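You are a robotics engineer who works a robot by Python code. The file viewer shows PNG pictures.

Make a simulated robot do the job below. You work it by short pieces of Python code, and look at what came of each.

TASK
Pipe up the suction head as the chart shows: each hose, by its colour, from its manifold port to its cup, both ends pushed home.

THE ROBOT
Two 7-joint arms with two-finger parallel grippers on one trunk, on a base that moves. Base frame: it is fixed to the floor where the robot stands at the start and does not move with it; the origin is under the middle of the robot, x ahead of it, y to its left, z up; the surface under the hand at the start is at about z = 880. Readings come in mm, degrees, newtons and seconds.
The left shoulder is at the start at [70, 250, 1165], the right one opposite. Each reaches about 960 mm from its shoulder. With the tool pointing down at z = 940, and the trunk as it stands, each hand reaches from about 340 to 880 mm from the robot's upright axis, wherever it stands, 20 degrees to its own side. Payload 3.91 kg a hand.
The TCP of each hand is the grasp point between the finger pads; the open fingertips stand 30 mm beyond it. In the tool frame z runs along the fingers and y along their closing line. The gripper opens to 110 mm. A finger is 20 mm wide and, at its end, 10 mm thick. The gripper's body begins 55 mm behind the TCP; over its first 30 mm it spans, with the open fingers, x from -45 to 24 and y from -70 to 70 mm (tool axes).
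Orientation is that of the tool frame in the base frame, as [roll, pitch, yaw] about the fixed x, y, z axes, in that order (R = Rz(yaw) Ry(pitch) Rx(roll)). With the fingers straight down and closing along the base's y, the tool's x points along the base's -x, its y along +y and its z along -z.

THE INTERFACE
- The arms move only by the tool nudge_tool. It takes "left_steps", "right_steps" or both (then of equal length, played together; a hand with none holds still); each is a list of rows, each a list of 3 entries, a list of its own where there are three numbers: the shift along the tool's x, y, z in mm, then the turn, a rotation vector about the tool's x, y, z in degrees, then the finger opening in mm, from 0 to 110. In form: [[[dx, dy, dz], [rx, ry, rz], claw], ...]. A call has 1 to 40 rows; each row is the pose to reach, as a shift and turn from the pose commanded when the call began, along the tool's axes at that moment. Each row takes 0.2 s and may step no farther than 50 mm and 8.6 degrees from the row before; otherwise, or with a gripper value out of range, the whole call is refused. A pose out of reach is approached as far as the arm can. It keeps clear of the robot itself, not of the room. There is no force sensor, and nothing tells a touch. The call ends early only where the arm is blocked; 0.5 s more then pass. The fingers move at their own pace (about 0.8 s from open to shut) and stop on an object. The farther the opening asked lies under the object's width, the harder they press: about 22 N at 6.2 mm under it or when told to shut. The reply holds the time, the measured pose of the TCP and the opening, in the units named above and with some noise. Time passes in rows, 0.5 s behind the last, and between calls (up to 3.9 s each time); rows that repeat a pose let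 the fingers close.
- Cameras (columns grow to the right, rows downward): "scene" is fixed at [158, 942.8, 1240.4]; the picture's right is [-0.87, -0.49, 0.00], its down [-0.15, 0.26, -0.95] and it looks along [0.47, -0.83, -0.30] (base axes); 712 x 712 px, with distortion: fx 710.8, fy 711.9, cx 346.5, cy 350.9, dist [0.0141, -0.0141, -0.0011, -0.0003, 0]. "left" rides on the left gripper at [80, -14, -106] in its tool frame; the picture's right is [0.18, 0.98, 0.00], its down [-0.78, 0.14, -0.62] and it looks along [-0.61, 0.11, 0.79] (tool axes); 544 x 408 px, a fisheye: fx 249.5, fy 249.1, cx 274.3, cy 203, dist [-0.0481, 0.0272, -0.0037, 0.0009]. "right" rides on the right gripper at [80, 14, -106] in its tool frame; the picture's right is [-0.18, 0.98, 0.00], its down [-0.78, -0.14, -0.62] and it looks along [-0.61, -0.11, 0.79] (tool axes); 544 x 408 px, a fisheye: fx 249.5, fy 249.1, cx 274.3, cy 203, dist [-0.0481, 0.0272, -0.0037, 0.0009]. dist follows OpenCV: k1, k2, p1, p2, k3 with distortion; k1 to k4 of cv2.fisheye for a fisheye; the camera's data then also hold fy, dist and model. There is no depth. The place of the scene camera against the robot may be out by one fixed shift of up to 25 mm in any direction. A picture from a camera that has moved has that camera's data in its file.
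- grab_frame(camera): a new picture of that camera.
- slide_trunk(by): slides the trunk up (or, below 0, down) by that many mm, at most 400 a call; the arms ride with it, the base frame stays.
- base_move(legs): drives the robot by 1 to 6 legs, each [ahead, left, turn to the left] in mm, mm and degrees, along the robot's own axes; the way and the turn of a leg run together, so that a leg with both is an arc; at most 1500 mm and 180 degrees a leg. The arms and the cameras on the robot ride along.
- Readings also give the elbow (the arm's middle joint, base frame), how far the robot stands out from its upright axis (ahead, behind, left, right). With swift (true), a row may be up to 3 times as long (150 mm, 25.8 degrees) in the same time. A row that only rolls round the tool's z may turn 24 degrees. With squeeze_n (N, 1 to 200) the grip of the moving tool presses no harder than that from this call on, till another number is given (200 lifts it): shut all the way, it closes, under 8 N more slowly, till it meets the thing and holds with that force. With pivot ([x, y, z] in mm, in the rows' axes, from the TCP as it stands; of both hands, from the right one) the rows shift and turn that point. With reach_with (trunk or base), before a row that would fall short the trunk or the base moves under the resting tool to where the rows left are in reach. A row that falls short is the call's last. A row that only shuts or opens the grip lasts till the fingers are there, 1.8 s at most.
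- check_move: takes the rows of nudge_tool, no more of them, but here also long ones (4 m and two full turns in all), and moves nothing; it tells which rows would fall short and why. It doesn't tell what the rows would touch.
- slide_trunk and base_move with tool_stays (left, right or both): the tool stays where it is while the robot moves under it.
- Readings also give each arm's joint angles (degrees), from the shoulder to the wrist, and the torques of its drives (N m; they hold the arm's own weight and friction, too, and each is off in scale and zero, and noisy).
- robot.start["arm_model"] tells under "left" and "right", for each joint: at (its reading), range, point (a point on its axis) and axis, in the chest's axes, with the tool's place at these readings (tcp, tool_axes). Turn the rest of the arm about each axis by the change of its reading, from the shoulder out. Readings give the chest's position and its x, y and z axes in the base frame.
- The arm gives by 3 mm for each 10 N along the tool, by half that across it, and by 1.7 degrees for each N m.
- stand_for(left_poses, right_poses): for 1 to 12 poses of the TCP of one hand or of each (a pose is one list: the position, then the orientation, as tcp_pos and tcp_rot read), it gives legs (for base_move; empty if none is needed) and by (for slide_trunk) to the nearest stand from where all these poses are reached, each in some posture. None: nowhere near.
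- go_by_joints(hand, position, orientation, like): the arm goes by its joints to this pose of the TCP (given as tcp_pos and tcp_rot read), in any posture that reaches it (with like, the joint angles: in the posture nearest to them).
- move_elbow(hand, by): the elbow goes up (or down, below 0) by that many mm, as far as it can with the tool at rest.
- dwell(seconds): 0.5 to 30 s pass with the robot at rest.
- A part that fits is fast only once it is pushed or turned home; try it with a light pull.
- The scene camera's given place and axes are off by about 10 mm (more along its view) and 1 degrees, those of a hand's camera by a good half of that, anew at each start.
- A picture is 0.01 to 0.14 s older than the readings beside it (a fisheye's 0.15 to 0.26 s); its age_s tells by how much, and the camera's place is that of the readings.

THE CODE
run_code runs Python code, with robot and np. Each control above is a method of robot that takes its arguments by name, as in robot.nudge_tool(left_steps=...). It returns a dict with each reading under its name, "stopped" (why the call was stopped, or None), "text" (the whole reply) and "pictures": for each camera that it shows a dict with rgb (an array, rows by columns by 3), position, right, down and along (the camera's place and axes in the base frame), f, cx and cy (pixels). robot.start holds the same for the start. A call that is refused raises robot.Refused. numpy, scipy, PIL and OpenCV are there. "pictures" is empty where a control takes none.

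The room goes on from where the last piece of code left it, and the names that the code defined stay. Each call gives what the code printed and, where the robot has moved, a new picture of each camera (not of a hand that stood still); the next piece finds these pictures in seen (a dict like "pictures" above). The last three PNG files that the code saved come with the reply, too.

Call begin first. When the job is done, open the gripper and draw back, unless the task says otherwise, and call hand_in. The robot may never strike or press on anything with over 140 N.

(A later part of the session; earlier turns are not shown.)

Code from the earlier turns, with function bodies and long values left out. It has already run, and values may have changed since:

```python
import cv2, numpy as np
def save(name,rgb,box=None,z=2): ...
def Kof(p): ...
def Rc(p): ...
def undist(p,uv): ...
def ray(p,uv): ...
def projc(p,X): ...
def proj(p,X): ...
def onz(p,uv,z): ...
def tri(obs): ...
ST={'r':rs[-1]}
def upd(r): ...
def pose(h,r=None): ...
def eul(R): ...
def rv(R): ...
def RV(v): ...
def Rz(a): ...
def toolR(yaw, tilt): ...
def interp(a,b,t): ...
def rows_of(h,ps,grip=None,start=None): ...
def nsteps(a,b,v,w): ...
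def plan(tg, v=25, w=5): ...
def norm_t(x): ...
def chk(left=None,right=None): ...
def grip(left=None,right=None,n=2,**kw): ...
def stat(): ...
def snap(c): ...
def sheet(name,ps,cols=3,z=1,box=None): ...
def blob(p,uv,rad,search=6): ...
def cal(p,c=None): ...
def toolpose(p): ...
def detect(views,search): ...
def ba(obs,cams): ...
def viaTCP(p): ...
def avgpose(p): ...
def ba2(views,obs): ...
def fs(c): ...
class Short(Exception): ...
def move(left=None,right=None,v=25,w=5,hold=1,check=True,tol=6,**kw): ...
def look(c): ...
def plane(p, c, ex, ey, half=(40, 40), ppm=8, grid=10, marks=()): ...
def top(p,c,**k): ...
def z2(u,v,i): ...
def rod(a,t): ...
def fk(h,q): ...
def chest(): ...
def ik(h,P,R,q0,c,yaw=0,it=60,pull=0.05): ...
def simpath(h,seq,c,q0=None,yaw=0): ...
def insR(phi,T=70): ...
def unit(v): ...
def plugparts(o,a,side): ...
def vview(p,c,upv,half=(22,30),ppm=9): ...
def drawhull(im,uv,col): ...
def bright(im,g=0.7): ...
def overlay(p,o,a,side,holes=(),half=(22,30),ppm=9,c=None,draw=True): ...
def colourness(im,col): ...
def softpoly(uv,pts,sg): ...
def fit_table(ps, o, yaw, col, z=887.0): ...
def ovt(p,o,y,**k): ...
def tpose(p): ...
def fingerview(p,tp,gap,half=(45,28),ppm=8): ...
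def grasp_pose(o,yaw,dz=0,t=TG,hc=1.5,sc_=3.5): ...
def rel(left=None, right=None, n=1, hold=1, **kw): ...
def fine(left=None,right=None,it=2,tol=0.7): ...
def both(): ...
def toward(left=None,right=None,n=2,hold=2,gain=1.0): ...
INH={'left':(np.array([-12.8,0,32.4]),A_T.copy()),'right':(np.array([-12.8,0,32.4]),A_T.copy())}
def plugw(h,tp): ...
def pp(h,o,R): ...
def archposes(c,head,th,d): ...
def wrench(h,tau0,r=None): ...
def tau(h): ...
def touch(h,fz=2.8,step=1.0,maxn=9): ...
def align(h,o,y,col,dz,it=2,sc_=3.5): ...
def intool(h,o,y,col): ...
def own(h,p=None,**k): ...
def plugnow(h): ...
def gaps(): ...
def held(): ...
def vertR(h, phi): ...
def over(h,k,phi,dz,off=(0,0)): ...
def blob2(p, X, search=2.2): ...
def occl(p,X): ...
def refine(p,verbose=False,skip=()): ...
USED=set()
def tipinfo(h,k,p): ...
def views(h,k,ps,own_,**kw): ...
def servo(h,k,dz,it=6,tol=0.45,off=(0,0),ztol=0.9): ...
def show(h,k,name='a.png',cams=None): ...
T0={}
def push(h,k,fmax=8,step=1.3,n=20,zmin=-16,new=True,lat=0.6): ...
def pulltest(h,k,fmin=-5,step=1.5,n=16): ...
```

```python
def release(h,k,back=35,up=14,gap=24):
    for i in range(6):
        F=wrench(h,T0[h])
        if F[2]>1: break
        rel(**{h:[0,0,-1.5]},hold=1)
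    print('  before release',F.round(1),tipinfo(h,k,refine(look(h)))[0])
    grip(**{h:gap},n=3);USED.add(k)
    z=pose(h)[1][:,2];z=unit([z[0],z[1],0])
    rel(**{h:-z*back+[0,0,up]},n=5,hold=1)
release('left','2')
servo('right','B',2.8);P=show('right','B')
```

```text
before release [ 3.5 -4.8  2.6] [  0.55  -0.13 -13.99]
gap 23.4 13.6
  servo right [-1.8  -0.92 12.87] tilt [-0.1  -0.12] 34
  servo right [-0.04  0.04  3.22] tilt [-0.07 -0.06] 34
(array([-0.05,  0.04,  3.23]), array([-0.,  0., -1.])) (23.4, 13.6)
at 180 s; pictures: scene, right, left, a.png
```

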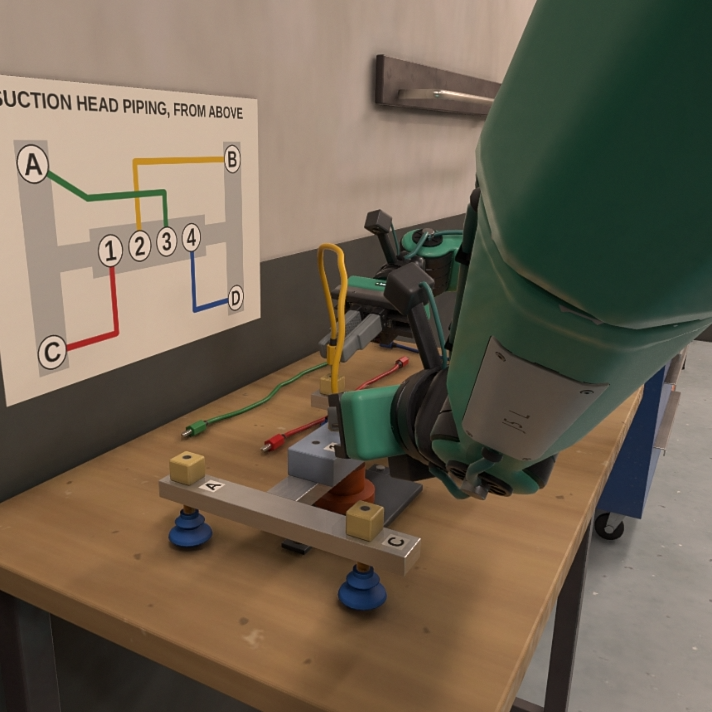

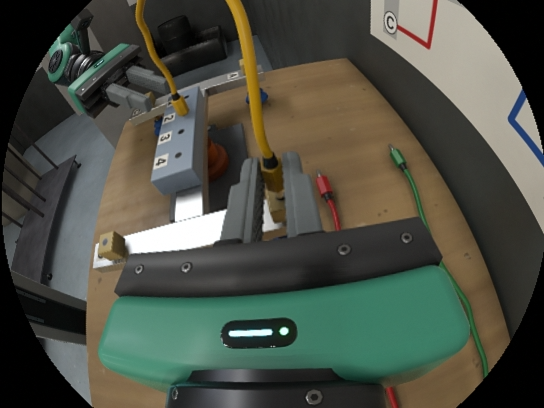

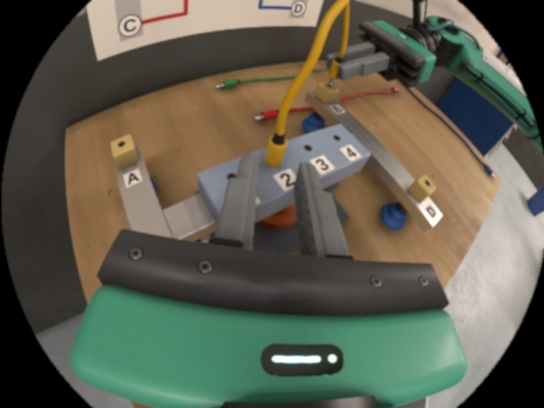

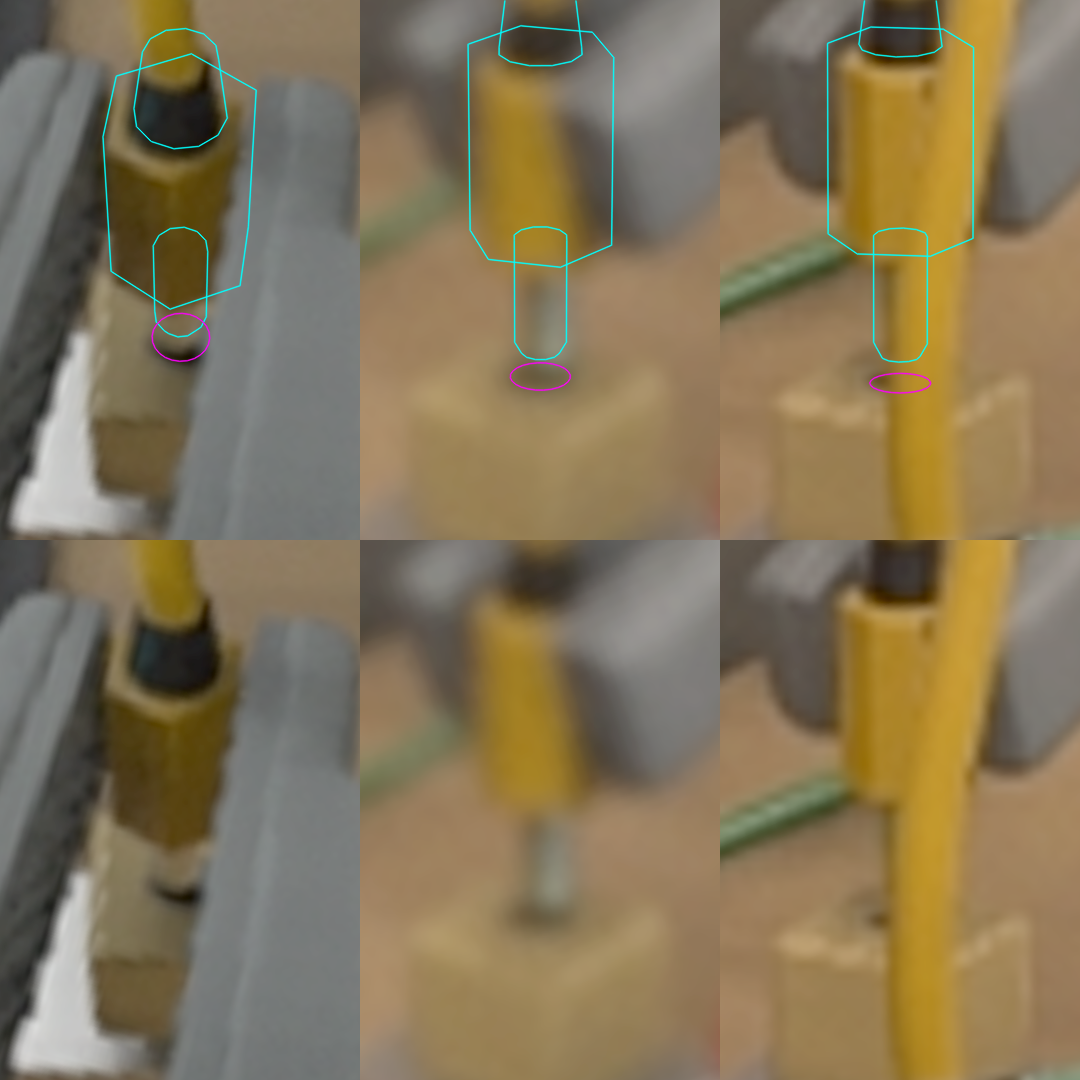

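```python
def shift_inh(h,dworld):
    R=pose(h)[1];INH[h]=(INH[h][0]+R.T@np.array(dworld,float),INH[h][1])
shift_inh('right',[0,-0.7,-0.5])
servo('right','B',2.0,it=3)
e,F=push('right','B',fmax=7,n=14)
if e[2]<-5: push('right','B',fmax=19,n=16,new=False)
P=show('right','B')
```

```text
servo right [-0.04 -0.66  2.72] tilt [-0.07 -0.06] 34
  servo right [-0.02 -0.72  2.74] tilt [-0.08 -0.06] 34
  servo right [ 0.49 -0.52  1.27] tilt [-0.07 -0.08] 34
  servo right [-0.62  0.72  1.83] tilt [-0.11 -0.12] 34
  push  0 [-0.25  0.92  1.55] F [0.5 0.3 0.3] tilt [-0.2 -0.2] 13.6
  push  1 [0.37 0.28 0.29] F [0.5 0.9 0.7] tilt [-0.1 -0.1] 13.6
  push  2 [-0.85  0.72 -2.41] F [1.2 1.8 1.4] tilt [-0.2 -0.2] 13.6
  push  3 [-0.01  1.16 -3.01] F [-1.4  1.7  1.1] tilt [-0.2 -0.2] 13.6
  push  4 [ 0.02  0.85 -3.56] F [0.3 4.6 2.8] tilt [-0.3 -0.1] 13.6
  push  5 [-0.1   0.89 -3.78] F [0.2 4.5 3.3] tilt [-0.3 -0. ] 13.6
  push  6 [ 0.03  0.92 -4.92] F [0.2 3.9 4.7] tilt [-0.3  0.1] 13.6
  push  7 [-0.05  1.12 -6.6 ] F [0.5 3.9 3.6] tilt [-0.2  0.1] 13.6
  push  8 [-0.07  1.04 -7.77] F [0.4 3.4 5.1] tilt [-0.2  0.1] 13.6
  push  9 [-0.15  1.36 -8.46] F [1.2 4.7 6. ] tilt [-0.3  0.2] 13.6
  push 10 [-0.31  1.3  -9.11] F [1.4 3.3 8.5] tilt [-0.4  0.3] 13.6
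  push  0 [-0.33  1.43 -9.76] F [0.7 3.7 9.6] tilt [-0.5  0.2] 13.6
  push  1 [ -0.44   1.79 -10.13] F [0.8 3.5 9.9] tilt [-0.5  0.2] 13.6
  push  2 [ 0.57 -0.22 -9.31] F [ 1.4  4.  11.7] tilt [-0.7  0.3] 13.6
  push  3 [  0.37   0.89 -11.3 ] F [1.1 5.  9.4] tilt [-0.6  0.1] 13.6
  push  4 [  0.16   0.55 -13.22] F [0.7 3.9 9.5] tilt [-0.6  0.3] 13.6
  push  5 [  0.8   -0.42 -13.36] F [ 1.2  3.3 11.1] tilt [-0.7  0.3] 13.6
  push  6 [  0.96  -0.65 -13.2 ] F [ 1.5  3.1 14. ] tilt [-0.8  0.4] 13.6
  push  7 [  0.98  -0.62 -13.23] F [ 1.3  2.5 15.8] tilt [-0.9  0.4] 13.6
  push  8 [  0.81  -0.43 -13.42] F [ 1.1  3.5 17.1] tilt [-1.   0.4] 13.6
  push  9 [  0.89  -0.34 -13.46] F [ 1.   3.1 19. ] tilt [-1.1  0.5] 13.6
(array([  0.89,  -0.34, -13.46]), array([ 0.01,  0.02, -1.  ])) (23.4, 13.6)
at 193 s; pictures: scene, right, a.png
```

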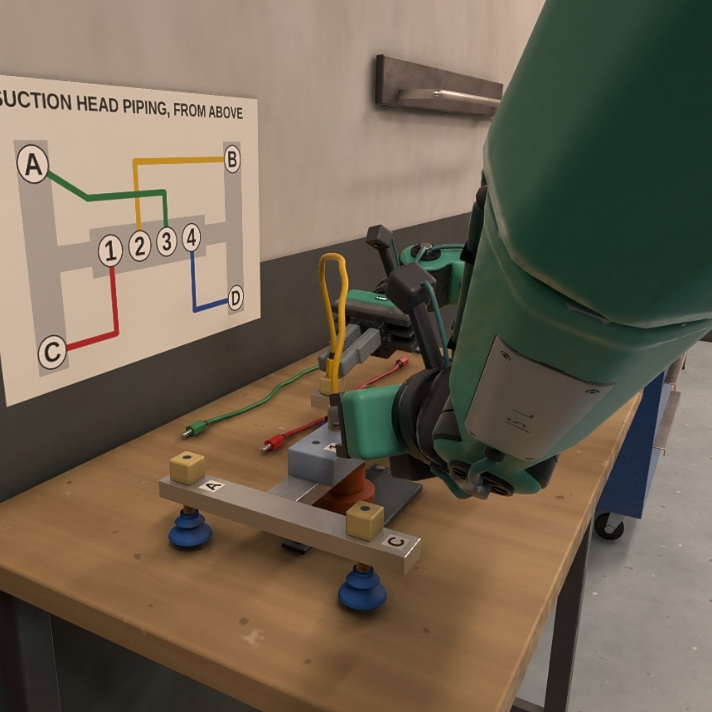

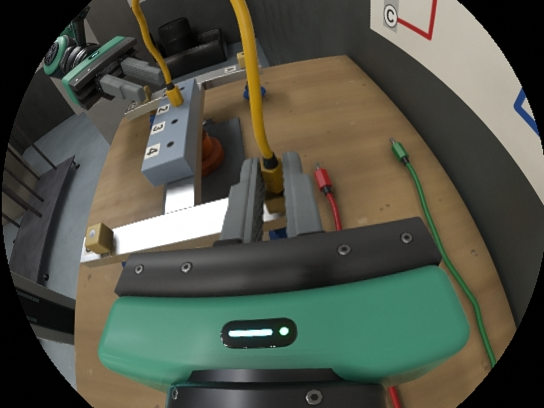

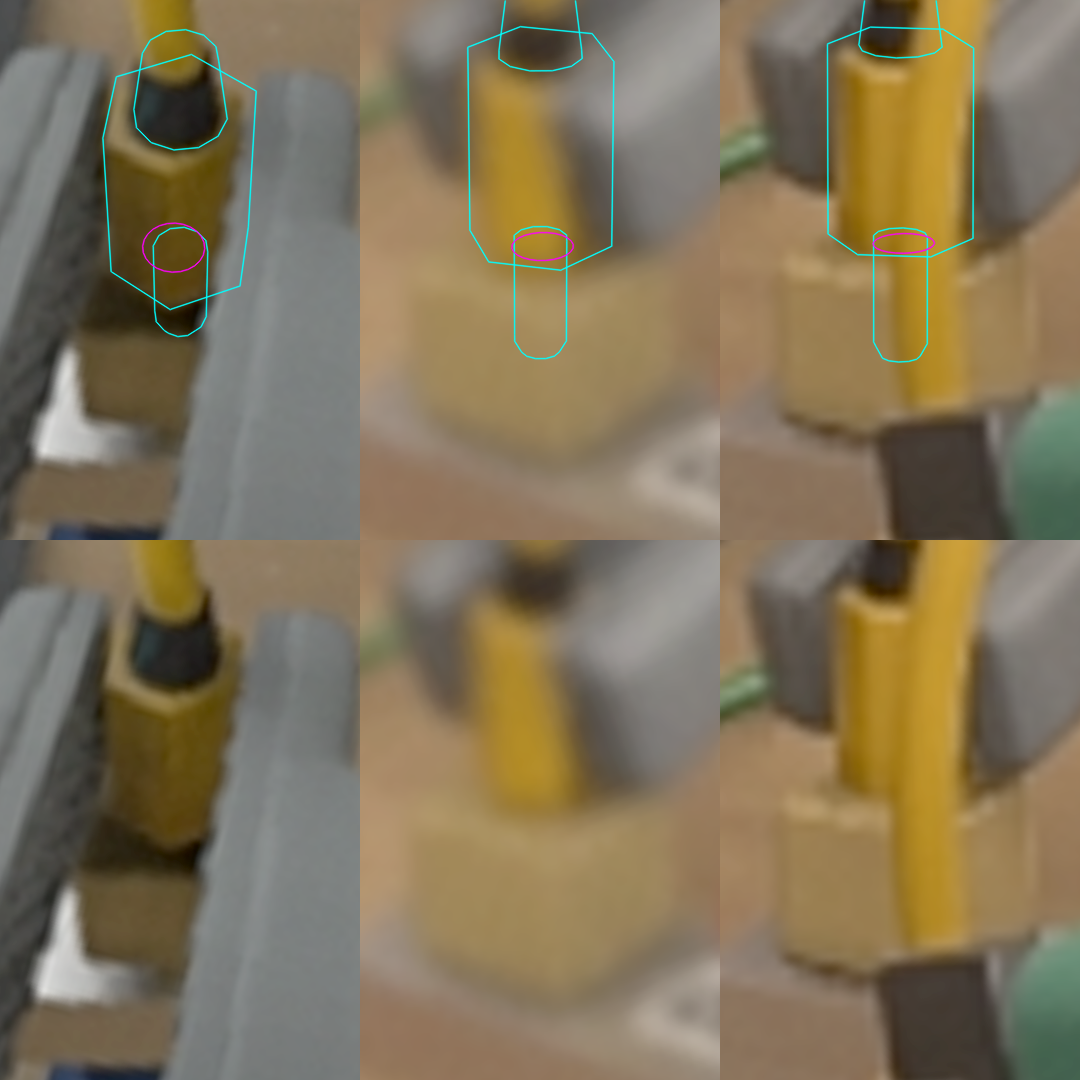

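```python
e,F=pulltest('right','B',fmin=-5,step=1.8)
if e[2]<-12:
    release('right','B',back=45,up=25)
    z=pose('left')[1][:,2];rel(left=-unit([z[0],z[1],0])*40+[0,0,50],n=4)
stat()
```

```text
pull  0 [  0.79  -0.41 -13.45] F [ 0.9  3.9 15.4] 13.6
  pull  1 [  0.94  -0.01 -13.65] F [-1.5  1.4 15.1] 13.6
  pull  2 [  0.68  -0.06 -13.72] F [ 0.7  4.2 11.2] 13.6
  pull  3 [  0.87  -0.08 -13.58] F [1.1 4.5 7.6] 13.6
  pull  4 [  1.06  -0.68 -13.12] F [1.1 5.2 3.6] 13.6
  pull  5 [  0.97  -0.45 -13.26] F [ 1.7  4.6 -0.2] 13.6
  pull  6 [  0.88  -0.53 -13.26] F [ 1.1  5.1 -3.9] 13.6
  pull  7 [ -0.4    1.67 -14.93] F [ 1.2  4.8 -5.2] 13.6
  before release [0.5 2.8 3.5] [  0.87  -0.6  -13.29]
gap 23.4 23.7
left [378.0, 462.0, 1054.7] [-179.7, -69.8, -35.2] gap 23.4 q [108.9, 60.1, -138.9, 125.0, 151.4, 28.6, 119.7] elb [74.0, 838.5, 1321.5]
right [542.3, 196.0, 1008.6] [179.9, -70.1, 85.1] gap 23.7 q [59.3, 24.9, -60.1, 62.7, -55.6, 56.7, -76.3] elb [195.6, -156.2, 1086.2]
base [-202.6, 244.0, 0.1] chest [-194.7, 245.9, 1265.2] out [794.0, 290.0, 676.0, 488.0] t 202.5
at 202 s; pictures: scene, right, left
```

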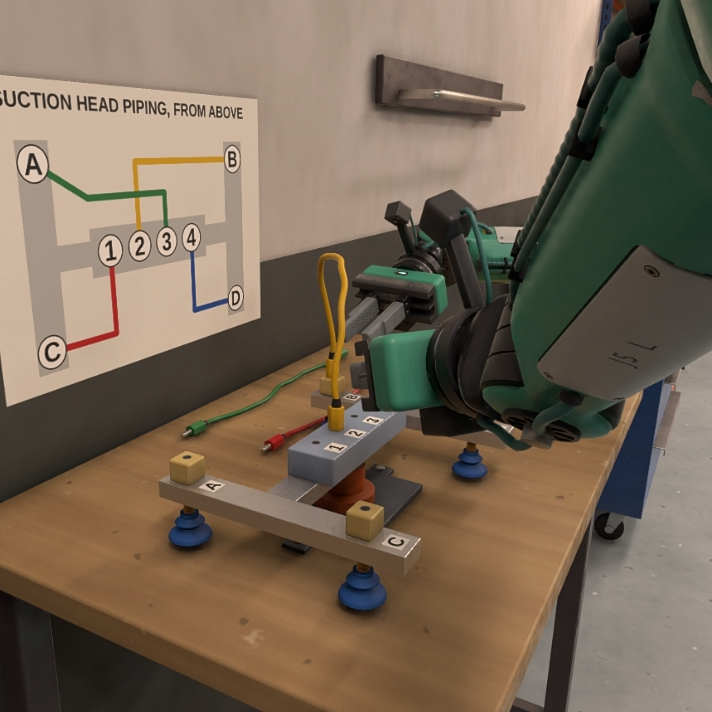

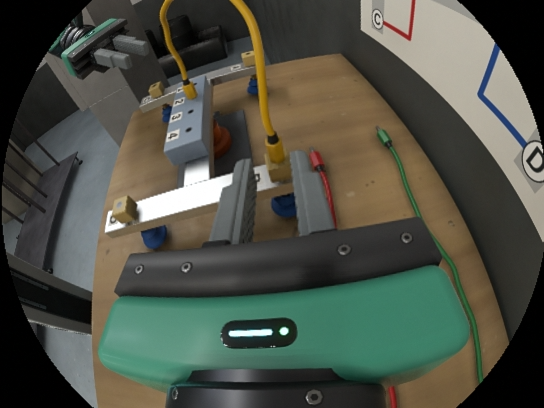

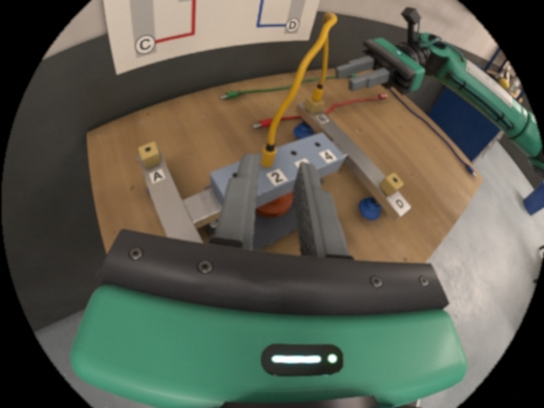

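```python
pa=refine(look('right'));pb=refine(look('left'))
move(right=[([530,130,1060],toolR(-90,-40)),([560,40,1050],toolR(-90,10))],v=20,w=5)
pc=look('right')
move(right=([580,-20,1040],toolR(-30,0)),v=20,w=5)
pd=look('right')
sheet('a.png',[top(p,[620,100,884],half=(320,200),ppm=1.3,grid=50) for p in (pa,pb,pc,pd)],2);stat()
```

```text
left [377.9, 462.0, 1054.7] [-179.7, -69.7, -35.2] gap 23.4 q [108.9, 60.1, -138.9, 125.1, 151.4, 28.6, 119.7] elb [70.5, 836.9, 1320.5]
right [579.8, -20.0, 1041.3] [-180.0, 0.1, 150.0] gap 23.7 q [88.1, 27.5, -91.6, 54.1, -90.1, 86.7, -123.2] elb [233.8, -171.1, 1254.0]
base [-202.6, 244.1, 0.1] chest [-194.5, 245.9, 1265.2] out [831.0, 290.0, 676.0, 487.0] t 209.7
at 210 s; pictures: scene, right, a.png
```

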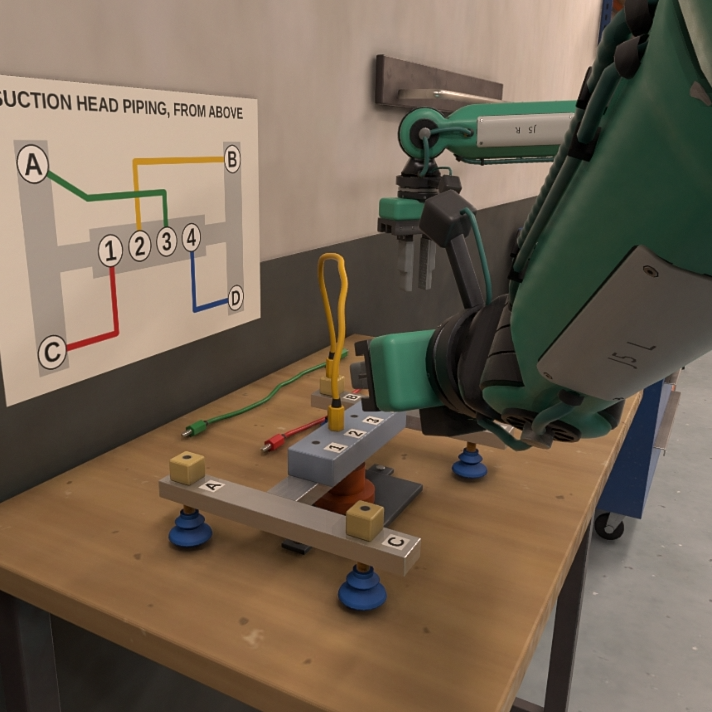

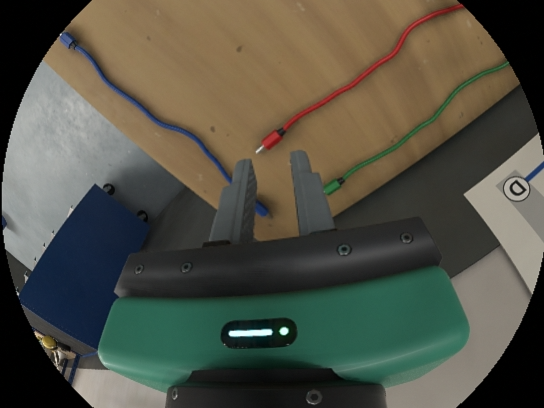

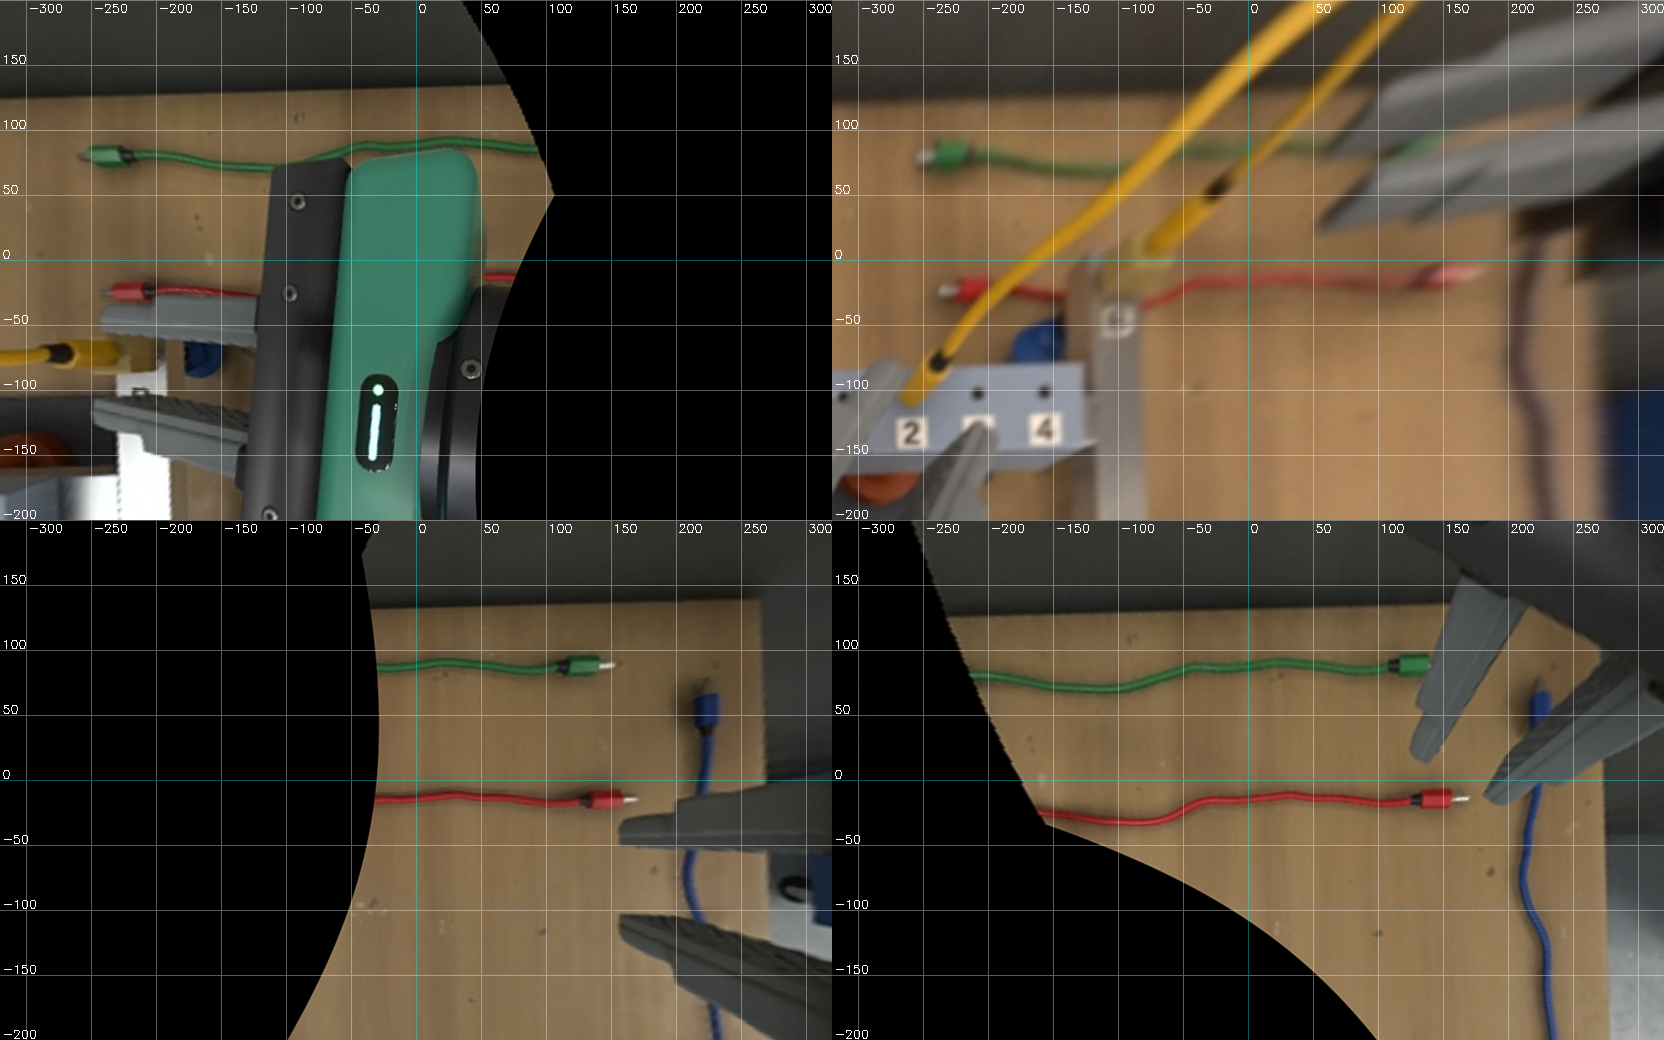

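```python
ps_=look('scene')
print('C',tri([(ps_,np.array((52,352.5))),(pb,np.array((146,45))),(pa,np.array((378,17.5)))]))
print('D',tri([(ps_,np.array((235.5,297.5))),(pb,np.array((292,24))),(pd,np.array((517,188.5))),(pa,np.array((536,153)))]))
for uv in [(356,10),(368,60)]: pass
sheet('a.png',[plane(p,[760,250,1020],[0.028,-1,0],[0,0,1],half=(330,150),ppm=1.2,grid=50) for p in (ps_,pb,pa,pd)],2)
```

```text
C (array([ 752.22,  477.79, 1009.16]), [array([ 0.25, -0.46]), array([-0.62, -1.44]), array([-0.48,  1.77])])
D (array([ 759.23,  176.34, 1011.83]), [array([-0.93, -0.69]), array([ 0.14, -0.41]), array([ 1.33, -0.38]), array([-0.92,  4.07])])
at 210 s; pictures: a.png
```

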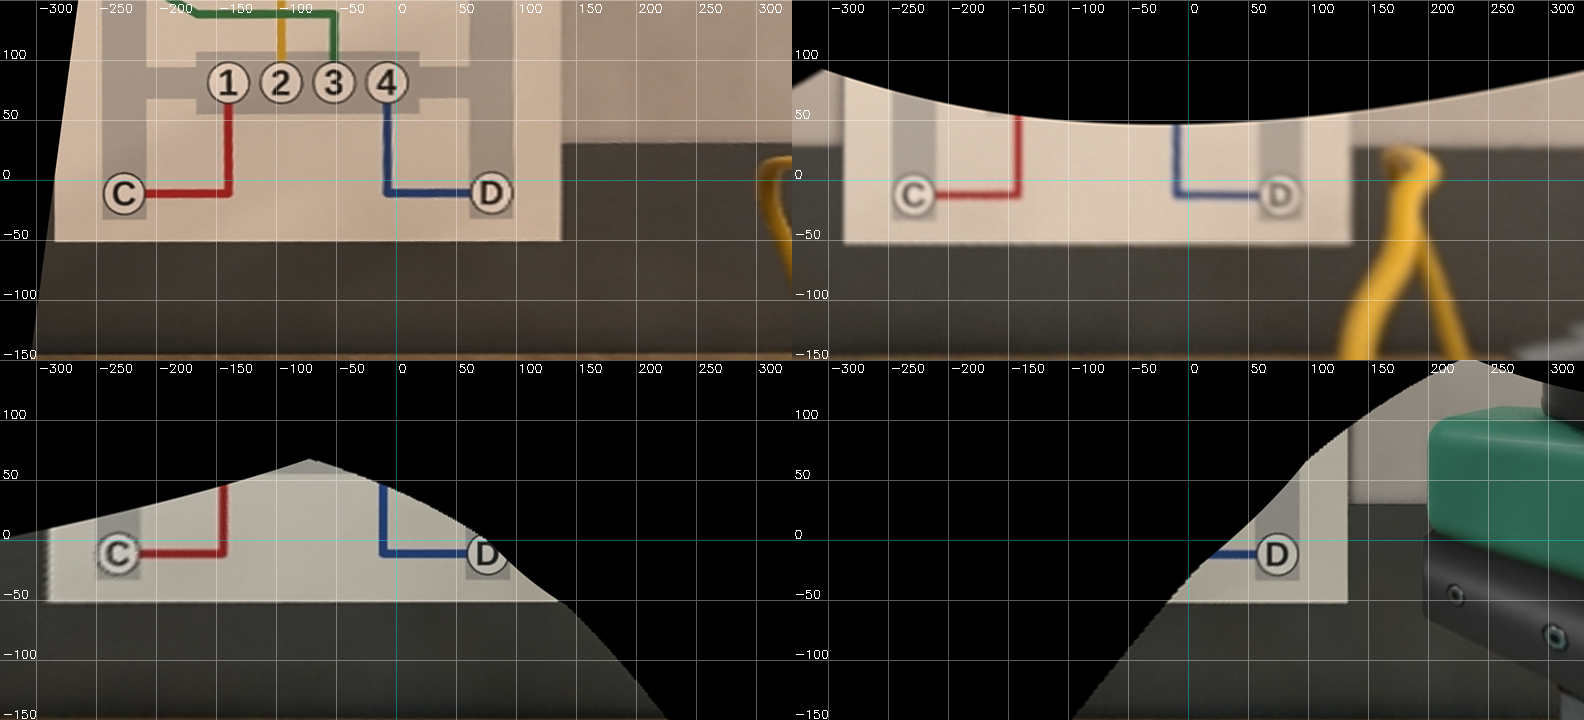

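```python
def onwall(p,uv,off=0):
    n=Rz(1.6)[:,0];d=ray(p,uv);return p['position']+d*((np.array([757,250,0])@n-off-p['position']@n)/(d@n))
for uv in[(376,56),(376,105),(502,83),(502,115)]: print(onwall(ps_,uv))
for off in (0,50,100): print(onwall(ps_,(524,107),off),onwall(ps_,(404,97),off))
f,yy=fit_table([pc,pd],[606,-56,887],-88,'red');print(f,yy)
oR,yR=f,yy
print(fit_table([pc],[708,-42,887],-88,'green'))
r=upd(robot.dwell(seconds=0.5))
chk(right=[grasp_pose(oR,yR,60,hc=0),grasp_pose(oR,yR,0,hc=0)])
sheet('a.png',[ovt(pc,f,yy),ovt(pd,f,yy)],2)
```

```text
[ 770.6  -236.84 1358.48]
[ 770.77 -242.95 1279.46]
[ 791.32 -978.7  1367.27]
[  791.96 -1001.76  1289.54]
[  797.83 -1211.7   1318.76] [ 774.09 -361.69 1299.23]
[  742.7  -1028.83  1310.66] [ 720.99 -251.41 1292.8 ]
[ 687.57 -845.96 1302.56] [ 667.89 -141.12 1286.37]
[605.39 -52.97 887.  ] -87.51894142540604
(array([706.77, -34.83, 887.  ]), np.float64(-88.67692360330886))
every row is in reach
at 210 s; pictures: scene, a.png
```

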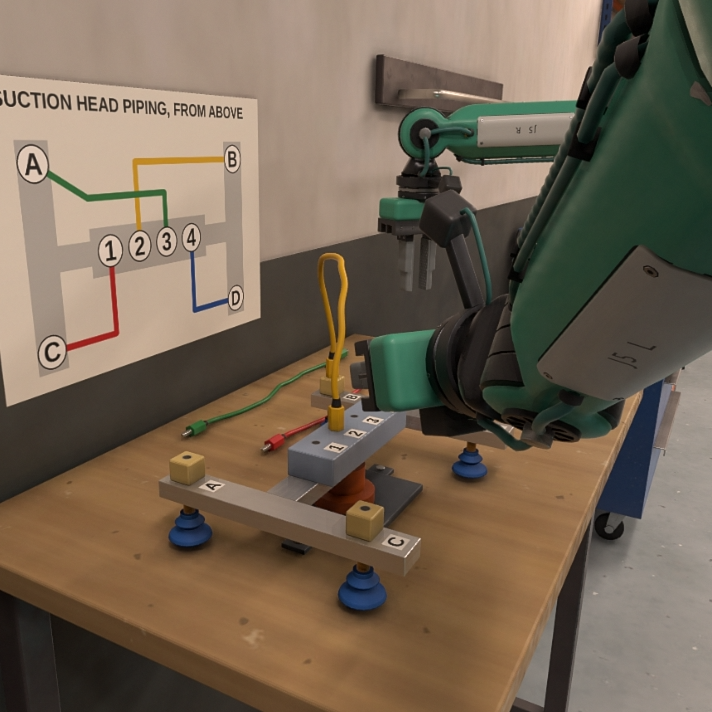

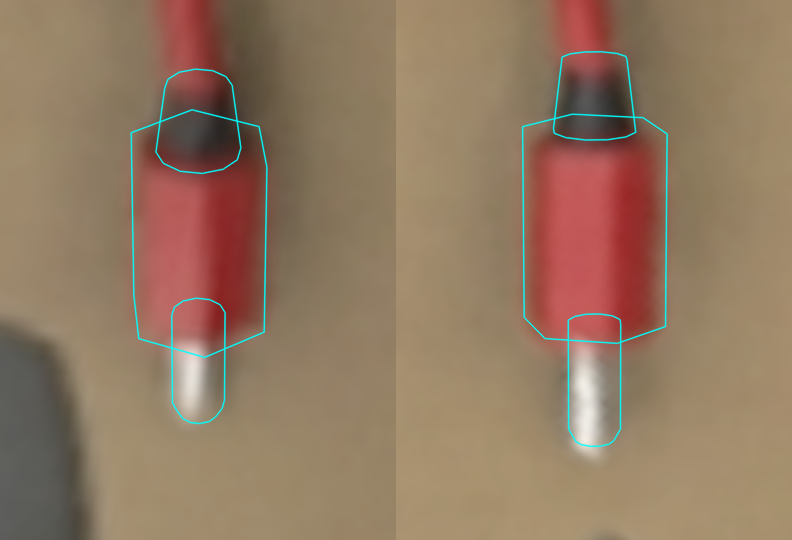

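```python
L1=[([340,480,1130],insR(-70)),([300,490,1150],toolR(100,-35)),([280,490,1160],toolR(75,10))]
chk(left=L1)
move(left=L1,right=([520,100,1100],toolR(-60,5)),v=20,w=5) if False else move(left=L1,v=20,w=5)
move(right=([520,130,1080],toolR(-70,10)),v=20);stat()
```

```text
every row is in reach
left [281.1, 492.0, 1160.1] [179.8, 9.9, -105.2] gap 23.4 q [117.5, 50.4, -109.5, 122.3, 99.8, -90.8, 143.0] elb [108.3, 793.4, 1388.0]
right [519.7, 129.8, 1079.3] [179.9, 10.2, 110.3] gap 23.7 q [92.6, 19.3, -94.7, 70.5, -95.4, 92.2, -58.9] elb [255.9, -115.4, 1287.0]
base [-202.6, 244.0, 0.1] chest [-194.8, 246.8, 1269.9] out [776.0, 290.0, 625.0, 439.0] t 218.3
at 218 s; pictures: scene, right, left
```

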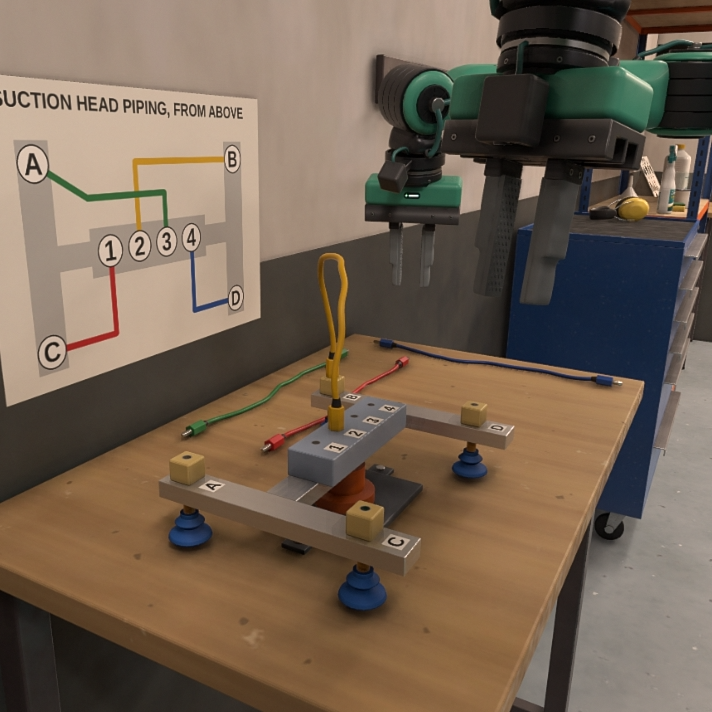

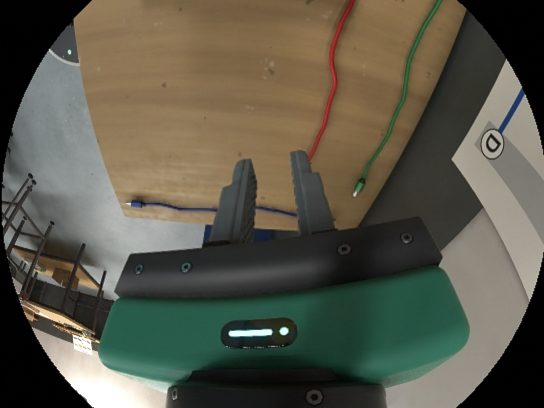

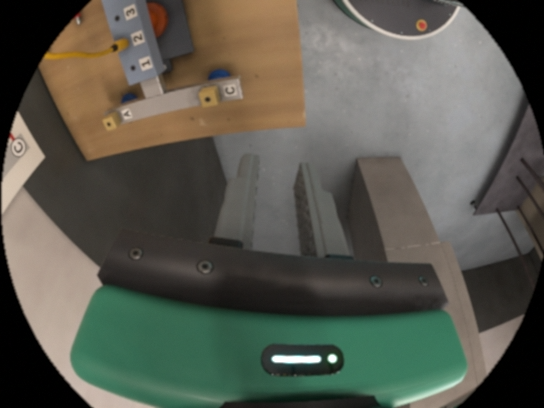

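```python
def base_to(x,y,hd=0,**kw):
    bx,by,bh=ST['r']['robot x, y, heading'];d=Rz(-bh)@[x-bx,y-by,0]
    r=upd(robot.base_move(legs=[[float(d[0]),float(d[1]),float(hd-bh) if abs(hd-bh)>1 else 0.]],**kw));print('base',r['robot x, y, heading']);return r
def pick_prep(h,o,y,col,hover=16):
    move(**{h:grasp_pose(o,y,hover,hc=0)},v=14)
    o,y=align(h,o,y,col,hover,it=1);o,y=align(h,o,y,col,3,it=2)
    touch(h);intool(h,o,y,col);return o,y
def pick_close(h):
    grip(**{h:18},n=1);grip(**{h:0},n=4)
base_to(-160,10)
grip(left=34,right=34,n=1)
move(right=grasp_pose(oR,yR,70,hc=0),v=20)
p=look('right');oR,yR=fit_table([p],oR,yR,'red');print(oR,yR)
oR,yR=pick_prep('right',oR,yR,'red')
ims=[own('right')];pick_close('right');ims.append(own('right'));sheet('a.png',ims,2);stat()
```

```text
base [-156.6, 10.1, 0.3]
gap 33.7 33.5
[604.63 -54.87 887.  ] -89.16659851562136
  align right [605.89 -54.65 887.  ] -88.6 [-0.72 -2.94 -0.91] [-0.01 -0.08  0.54]
  align right [605.16 -54.81 887.  ] -89.0 [ 1.03 -1.05 -0.63] [ 0.51  0.14 -0.31]
  touch right 5 corner 879.8 [ 0.18 -1.35  3.32]
  in tool right [-13.44  -0.13  31.33] [-0.94 -0.01  0.35]
gap 33.7 19.6
gap 33.7 13.8
left [324.7, 255.8, 1159.1] [179.9, 9.8, -105.3] gap 33.7 q [117.5, 50.4, -109.4, 122.3, 99.8, -90.7, 143.0] elb [156.0, 557.6, 1388.7]
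right [604.9, -28.8, 911.2] [179.8, 20.4, 91.3] gap 13.8 q [78.3, -9.2, -102.7, 25.5, -102.1, 86.5, -53.1] elb [295.2, -156.7, 1187.3]
base [-156.6, 10.3, 0.3] chest [-153.3, 12.0, 1270.3] out [818.0, 290.0, 626.0, 316.0] t 233.5
at 234 s; pictures: scene, right, left, a.png
```

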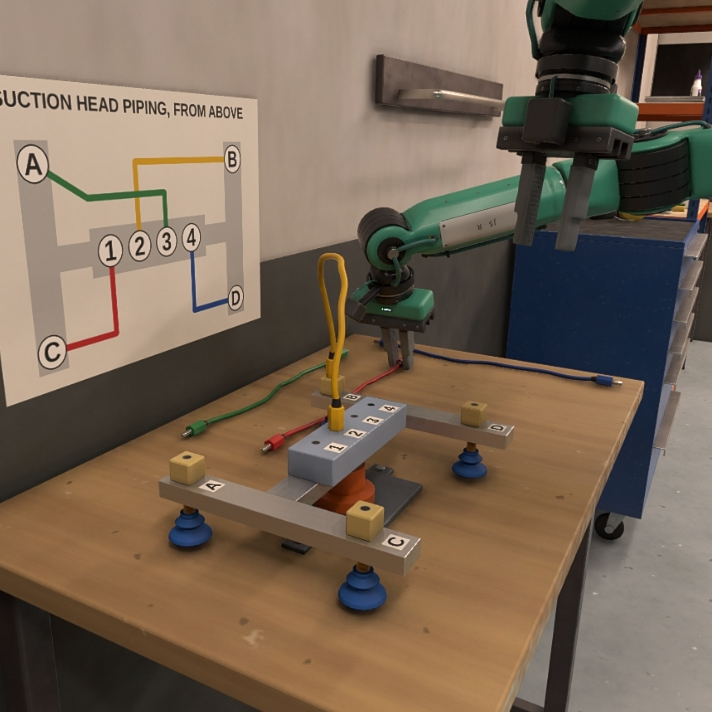

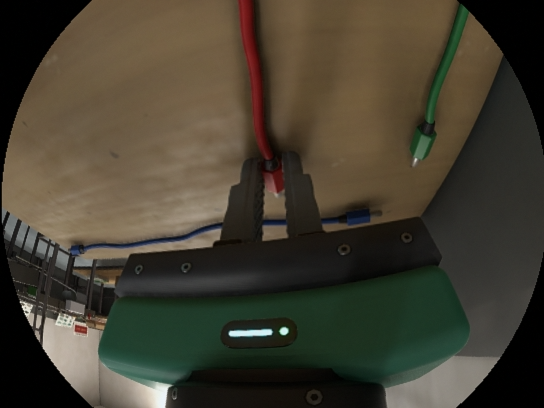

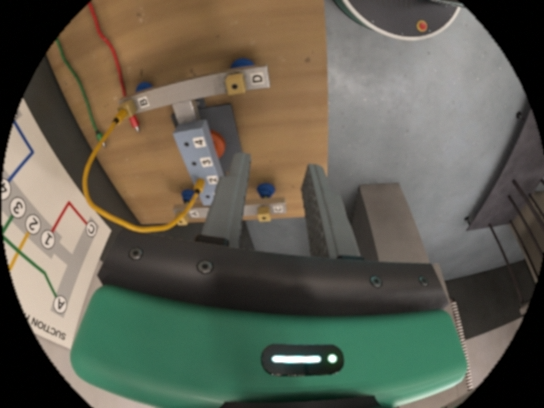

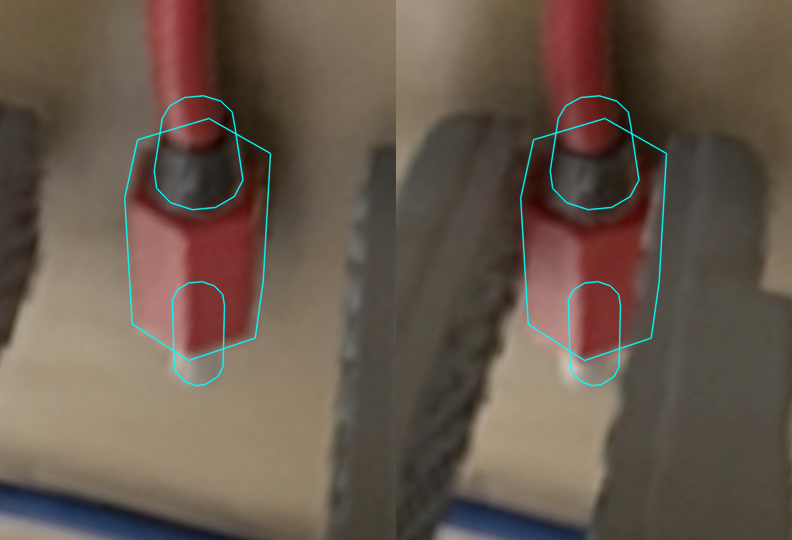

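```python
move(right=[pp('right',[603,-55,950],toolR(-89,20)),pp('right',[585,-150,960],toolR(-92,18)),pp('right',[500,-190,960],toolR(-102,18)),pp('right',[410,-205,955],toolR(-112,18))],v=12,w=3);print(gaps())
move(left=([430,170,1130],toolR(60,0)),v=20);p=look('left')
sheet('a.png',[top(p,[500,50,884],half=(260,220),ppm=1.6,grid=50)],1);stat()
```

```text
right err [-1.51 -0.63 -3.24] [ 0.07  0.18 -0.16]
(33.7, 13.8)
left [430.0, 170.1, 1130.3] [-179.9, 0.0, -120.0] gap 33.7 q [107.4, 36.8, -105.6, 100.8, 102.6, -82.5, 121.3] elb [232.1, 487.0, 1363.3]
right [417.1, -185.2, 976.7] [-179.8, 17.9, 68.1] gap 13.8 q [85.1, 33.8, -99.4, 96.3, -96.9, 96.2, -4.5] elb [252.5, -446.6, 1234.3]
base [-156.7, 10.3, 0.3] chest [-152.4, 10.1, 1269.7] out [655.0, 290.0, 553.0, 532.0] t 242.7
at 243 s; pictures: scene, right, left, a.png
```

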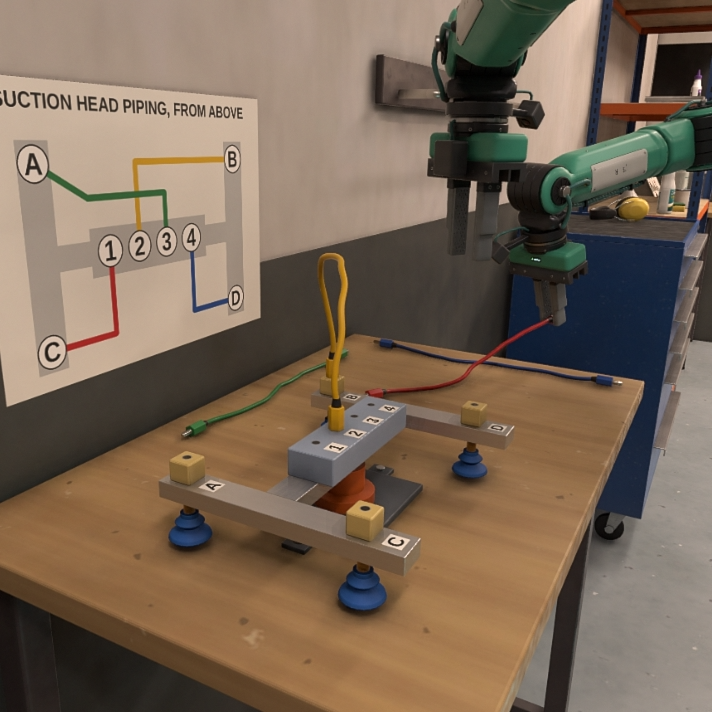

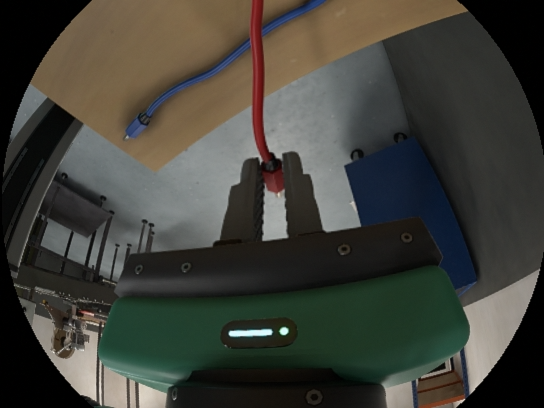

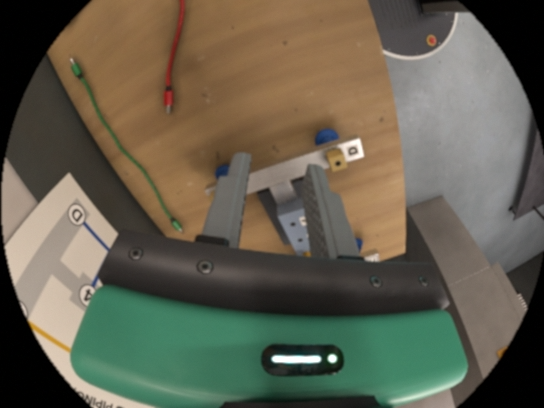

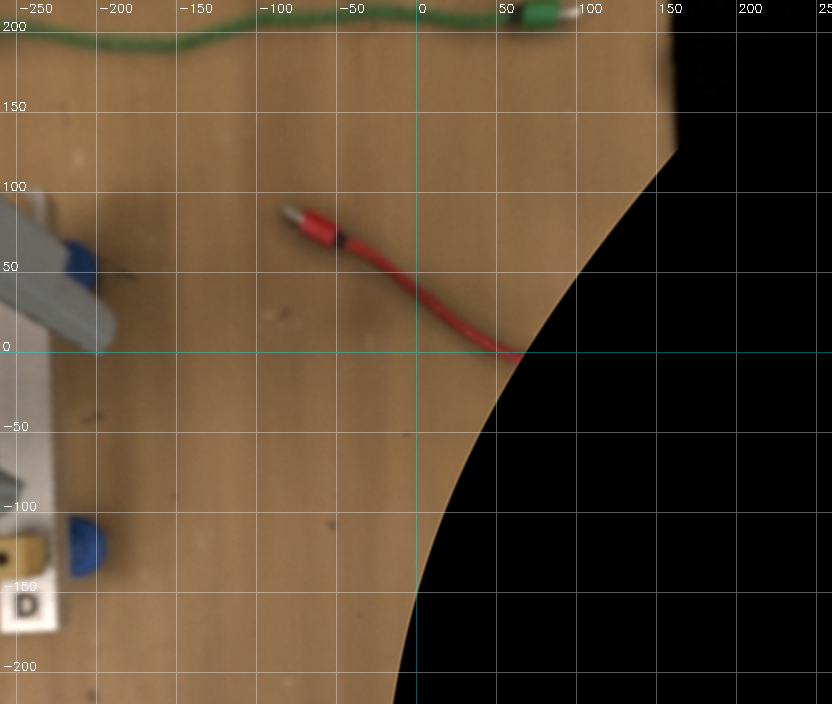

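```python
oL,yL=fit_table([p],[583,121,887],60,'red');print(oL,yL)
rel(right=[0,0,-12],n=2)
G=[grasp_pose(oL,yL,130,hc=0),grasp_pose(oL,yL,60,hc=0)];chk(left=G+[grasp_pose(oL,yL,0,hc=0)])
move(left=G,v=18);stat()
p=look('left');oL,yL=fit_table([p],oL,yL,'red');print(oL,yL)
sheet('a.png',[ovt(p,oL,yL),ovt(look('right'),oL,yL),ovt(look('scene'),oL,yL)],3)
```

```text
[580.52 119.43 887.  ] 62.18738757198292
every row is in reach
left [570.1, 96.1, 972.0] [179.8, 19.9, -117.8] gap 33.7 q [93.6, 8.9, -116.2, 65.5, 86.2, -77.8, 120.6] elb [309.4, 303.7, 1283.4]
right [418.9, -185.7, 963.8] [-179.8, 17.9, 68.1] gap 13.7 q [84.2, 33.6, -99.8, 95.6, -97.8, 95.3, -4.6] elb [255.2, -442.4, 1233.1]
base [-156.7, 10.3, 0.3] chest [-151.0, 9.9, 1269.2] out [779.0, 290.0, 379.0, 532.0] t 246.6
[580.25 116.75 887.  ] 61.87488294634424
at 247 s; pictures: scene, right, left, a.png
```

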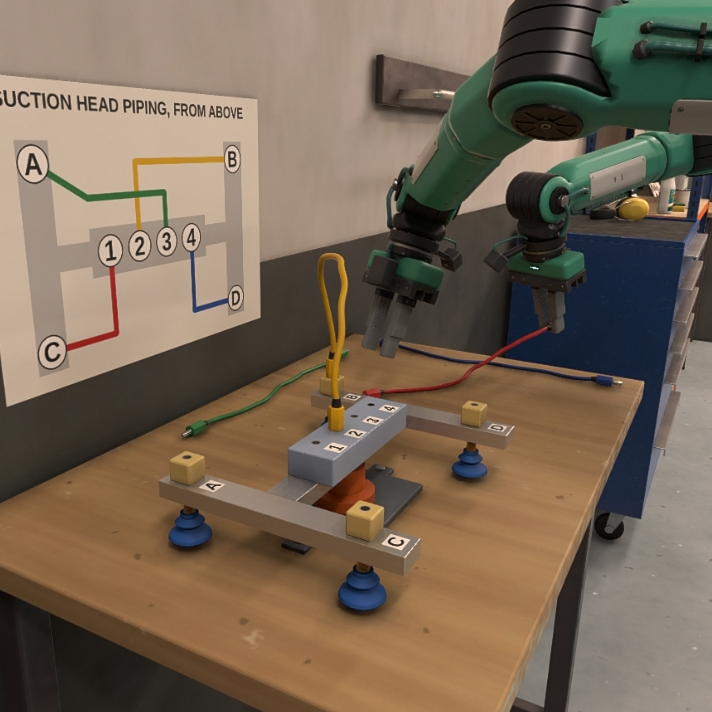

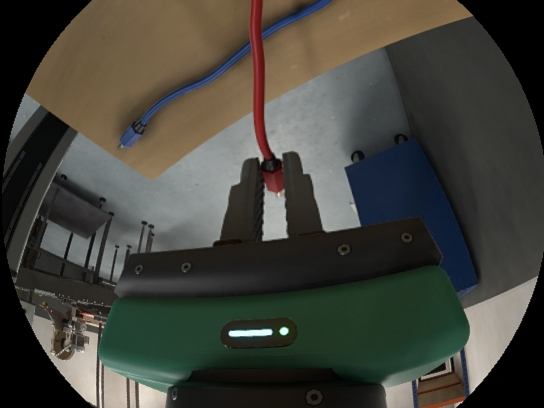

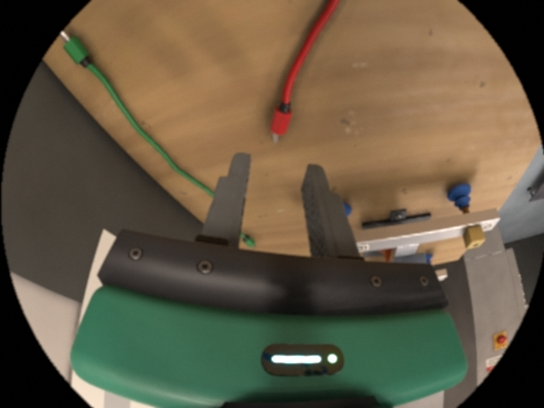

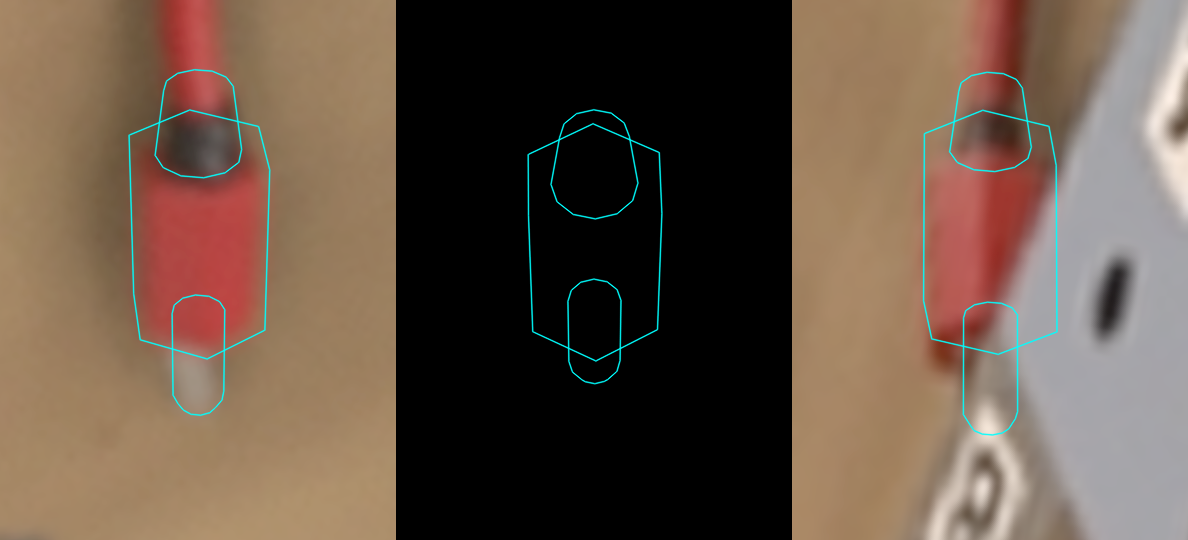

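```python
oL,yL=pick_prep('left',oL,yL,'red')
ims=[own('left')];pick_close('left');ims.append(own('left'))
u=Rz(yL)[:,0];rel(left=-4*u+[0,0,25],n=4);ims+=[own('left'),own('right')];sheet('a.png',ims,4);print(gaps());stat()
```

```text
align left [581.43 121.28 887.  ] 62.1 [ 2.07  3.09 -0.29] [ 0.03 -0.35 -0.52]
  align left [582.4  120.84 887.  ] 61.4 [-0.54 -0.07 -0.34] [-0.27  0.04 -0.34]
  touch left 6 corner 880.6 [ 1.22 -0.34  4.44]
  in tool left [-13.58  -0.41  31.29] [-0.94  0.    0.35]
gap 17.3 13.7
gap 13.8 13.7
(13.8, 13.7)
left [568.1, 96.9, 933.8] [179.9, 20.1, -118.6] gap 13.8 q [90.6, 8.1, -117.4, 63.8, 84.3, -75.1, 120.8] elb [313.3, 298.2, 1263.6]
right [418.6, -185.8, 964.5] [-179.8, 17.9, 68.1] gap 13.7 q [84.6, 33.5, -100.4, 95.7, -97.4, 94.9, -4.6] elb [256.0, -443.3, 1235.1]
base [-156.7, 10.3, 0.3] chest [-151.4, 9.1, 1269.0] out [777.0, 290.0, 374.0, 532.0] t 257.2
at 257 s; pictures: scene, left, a.png
```

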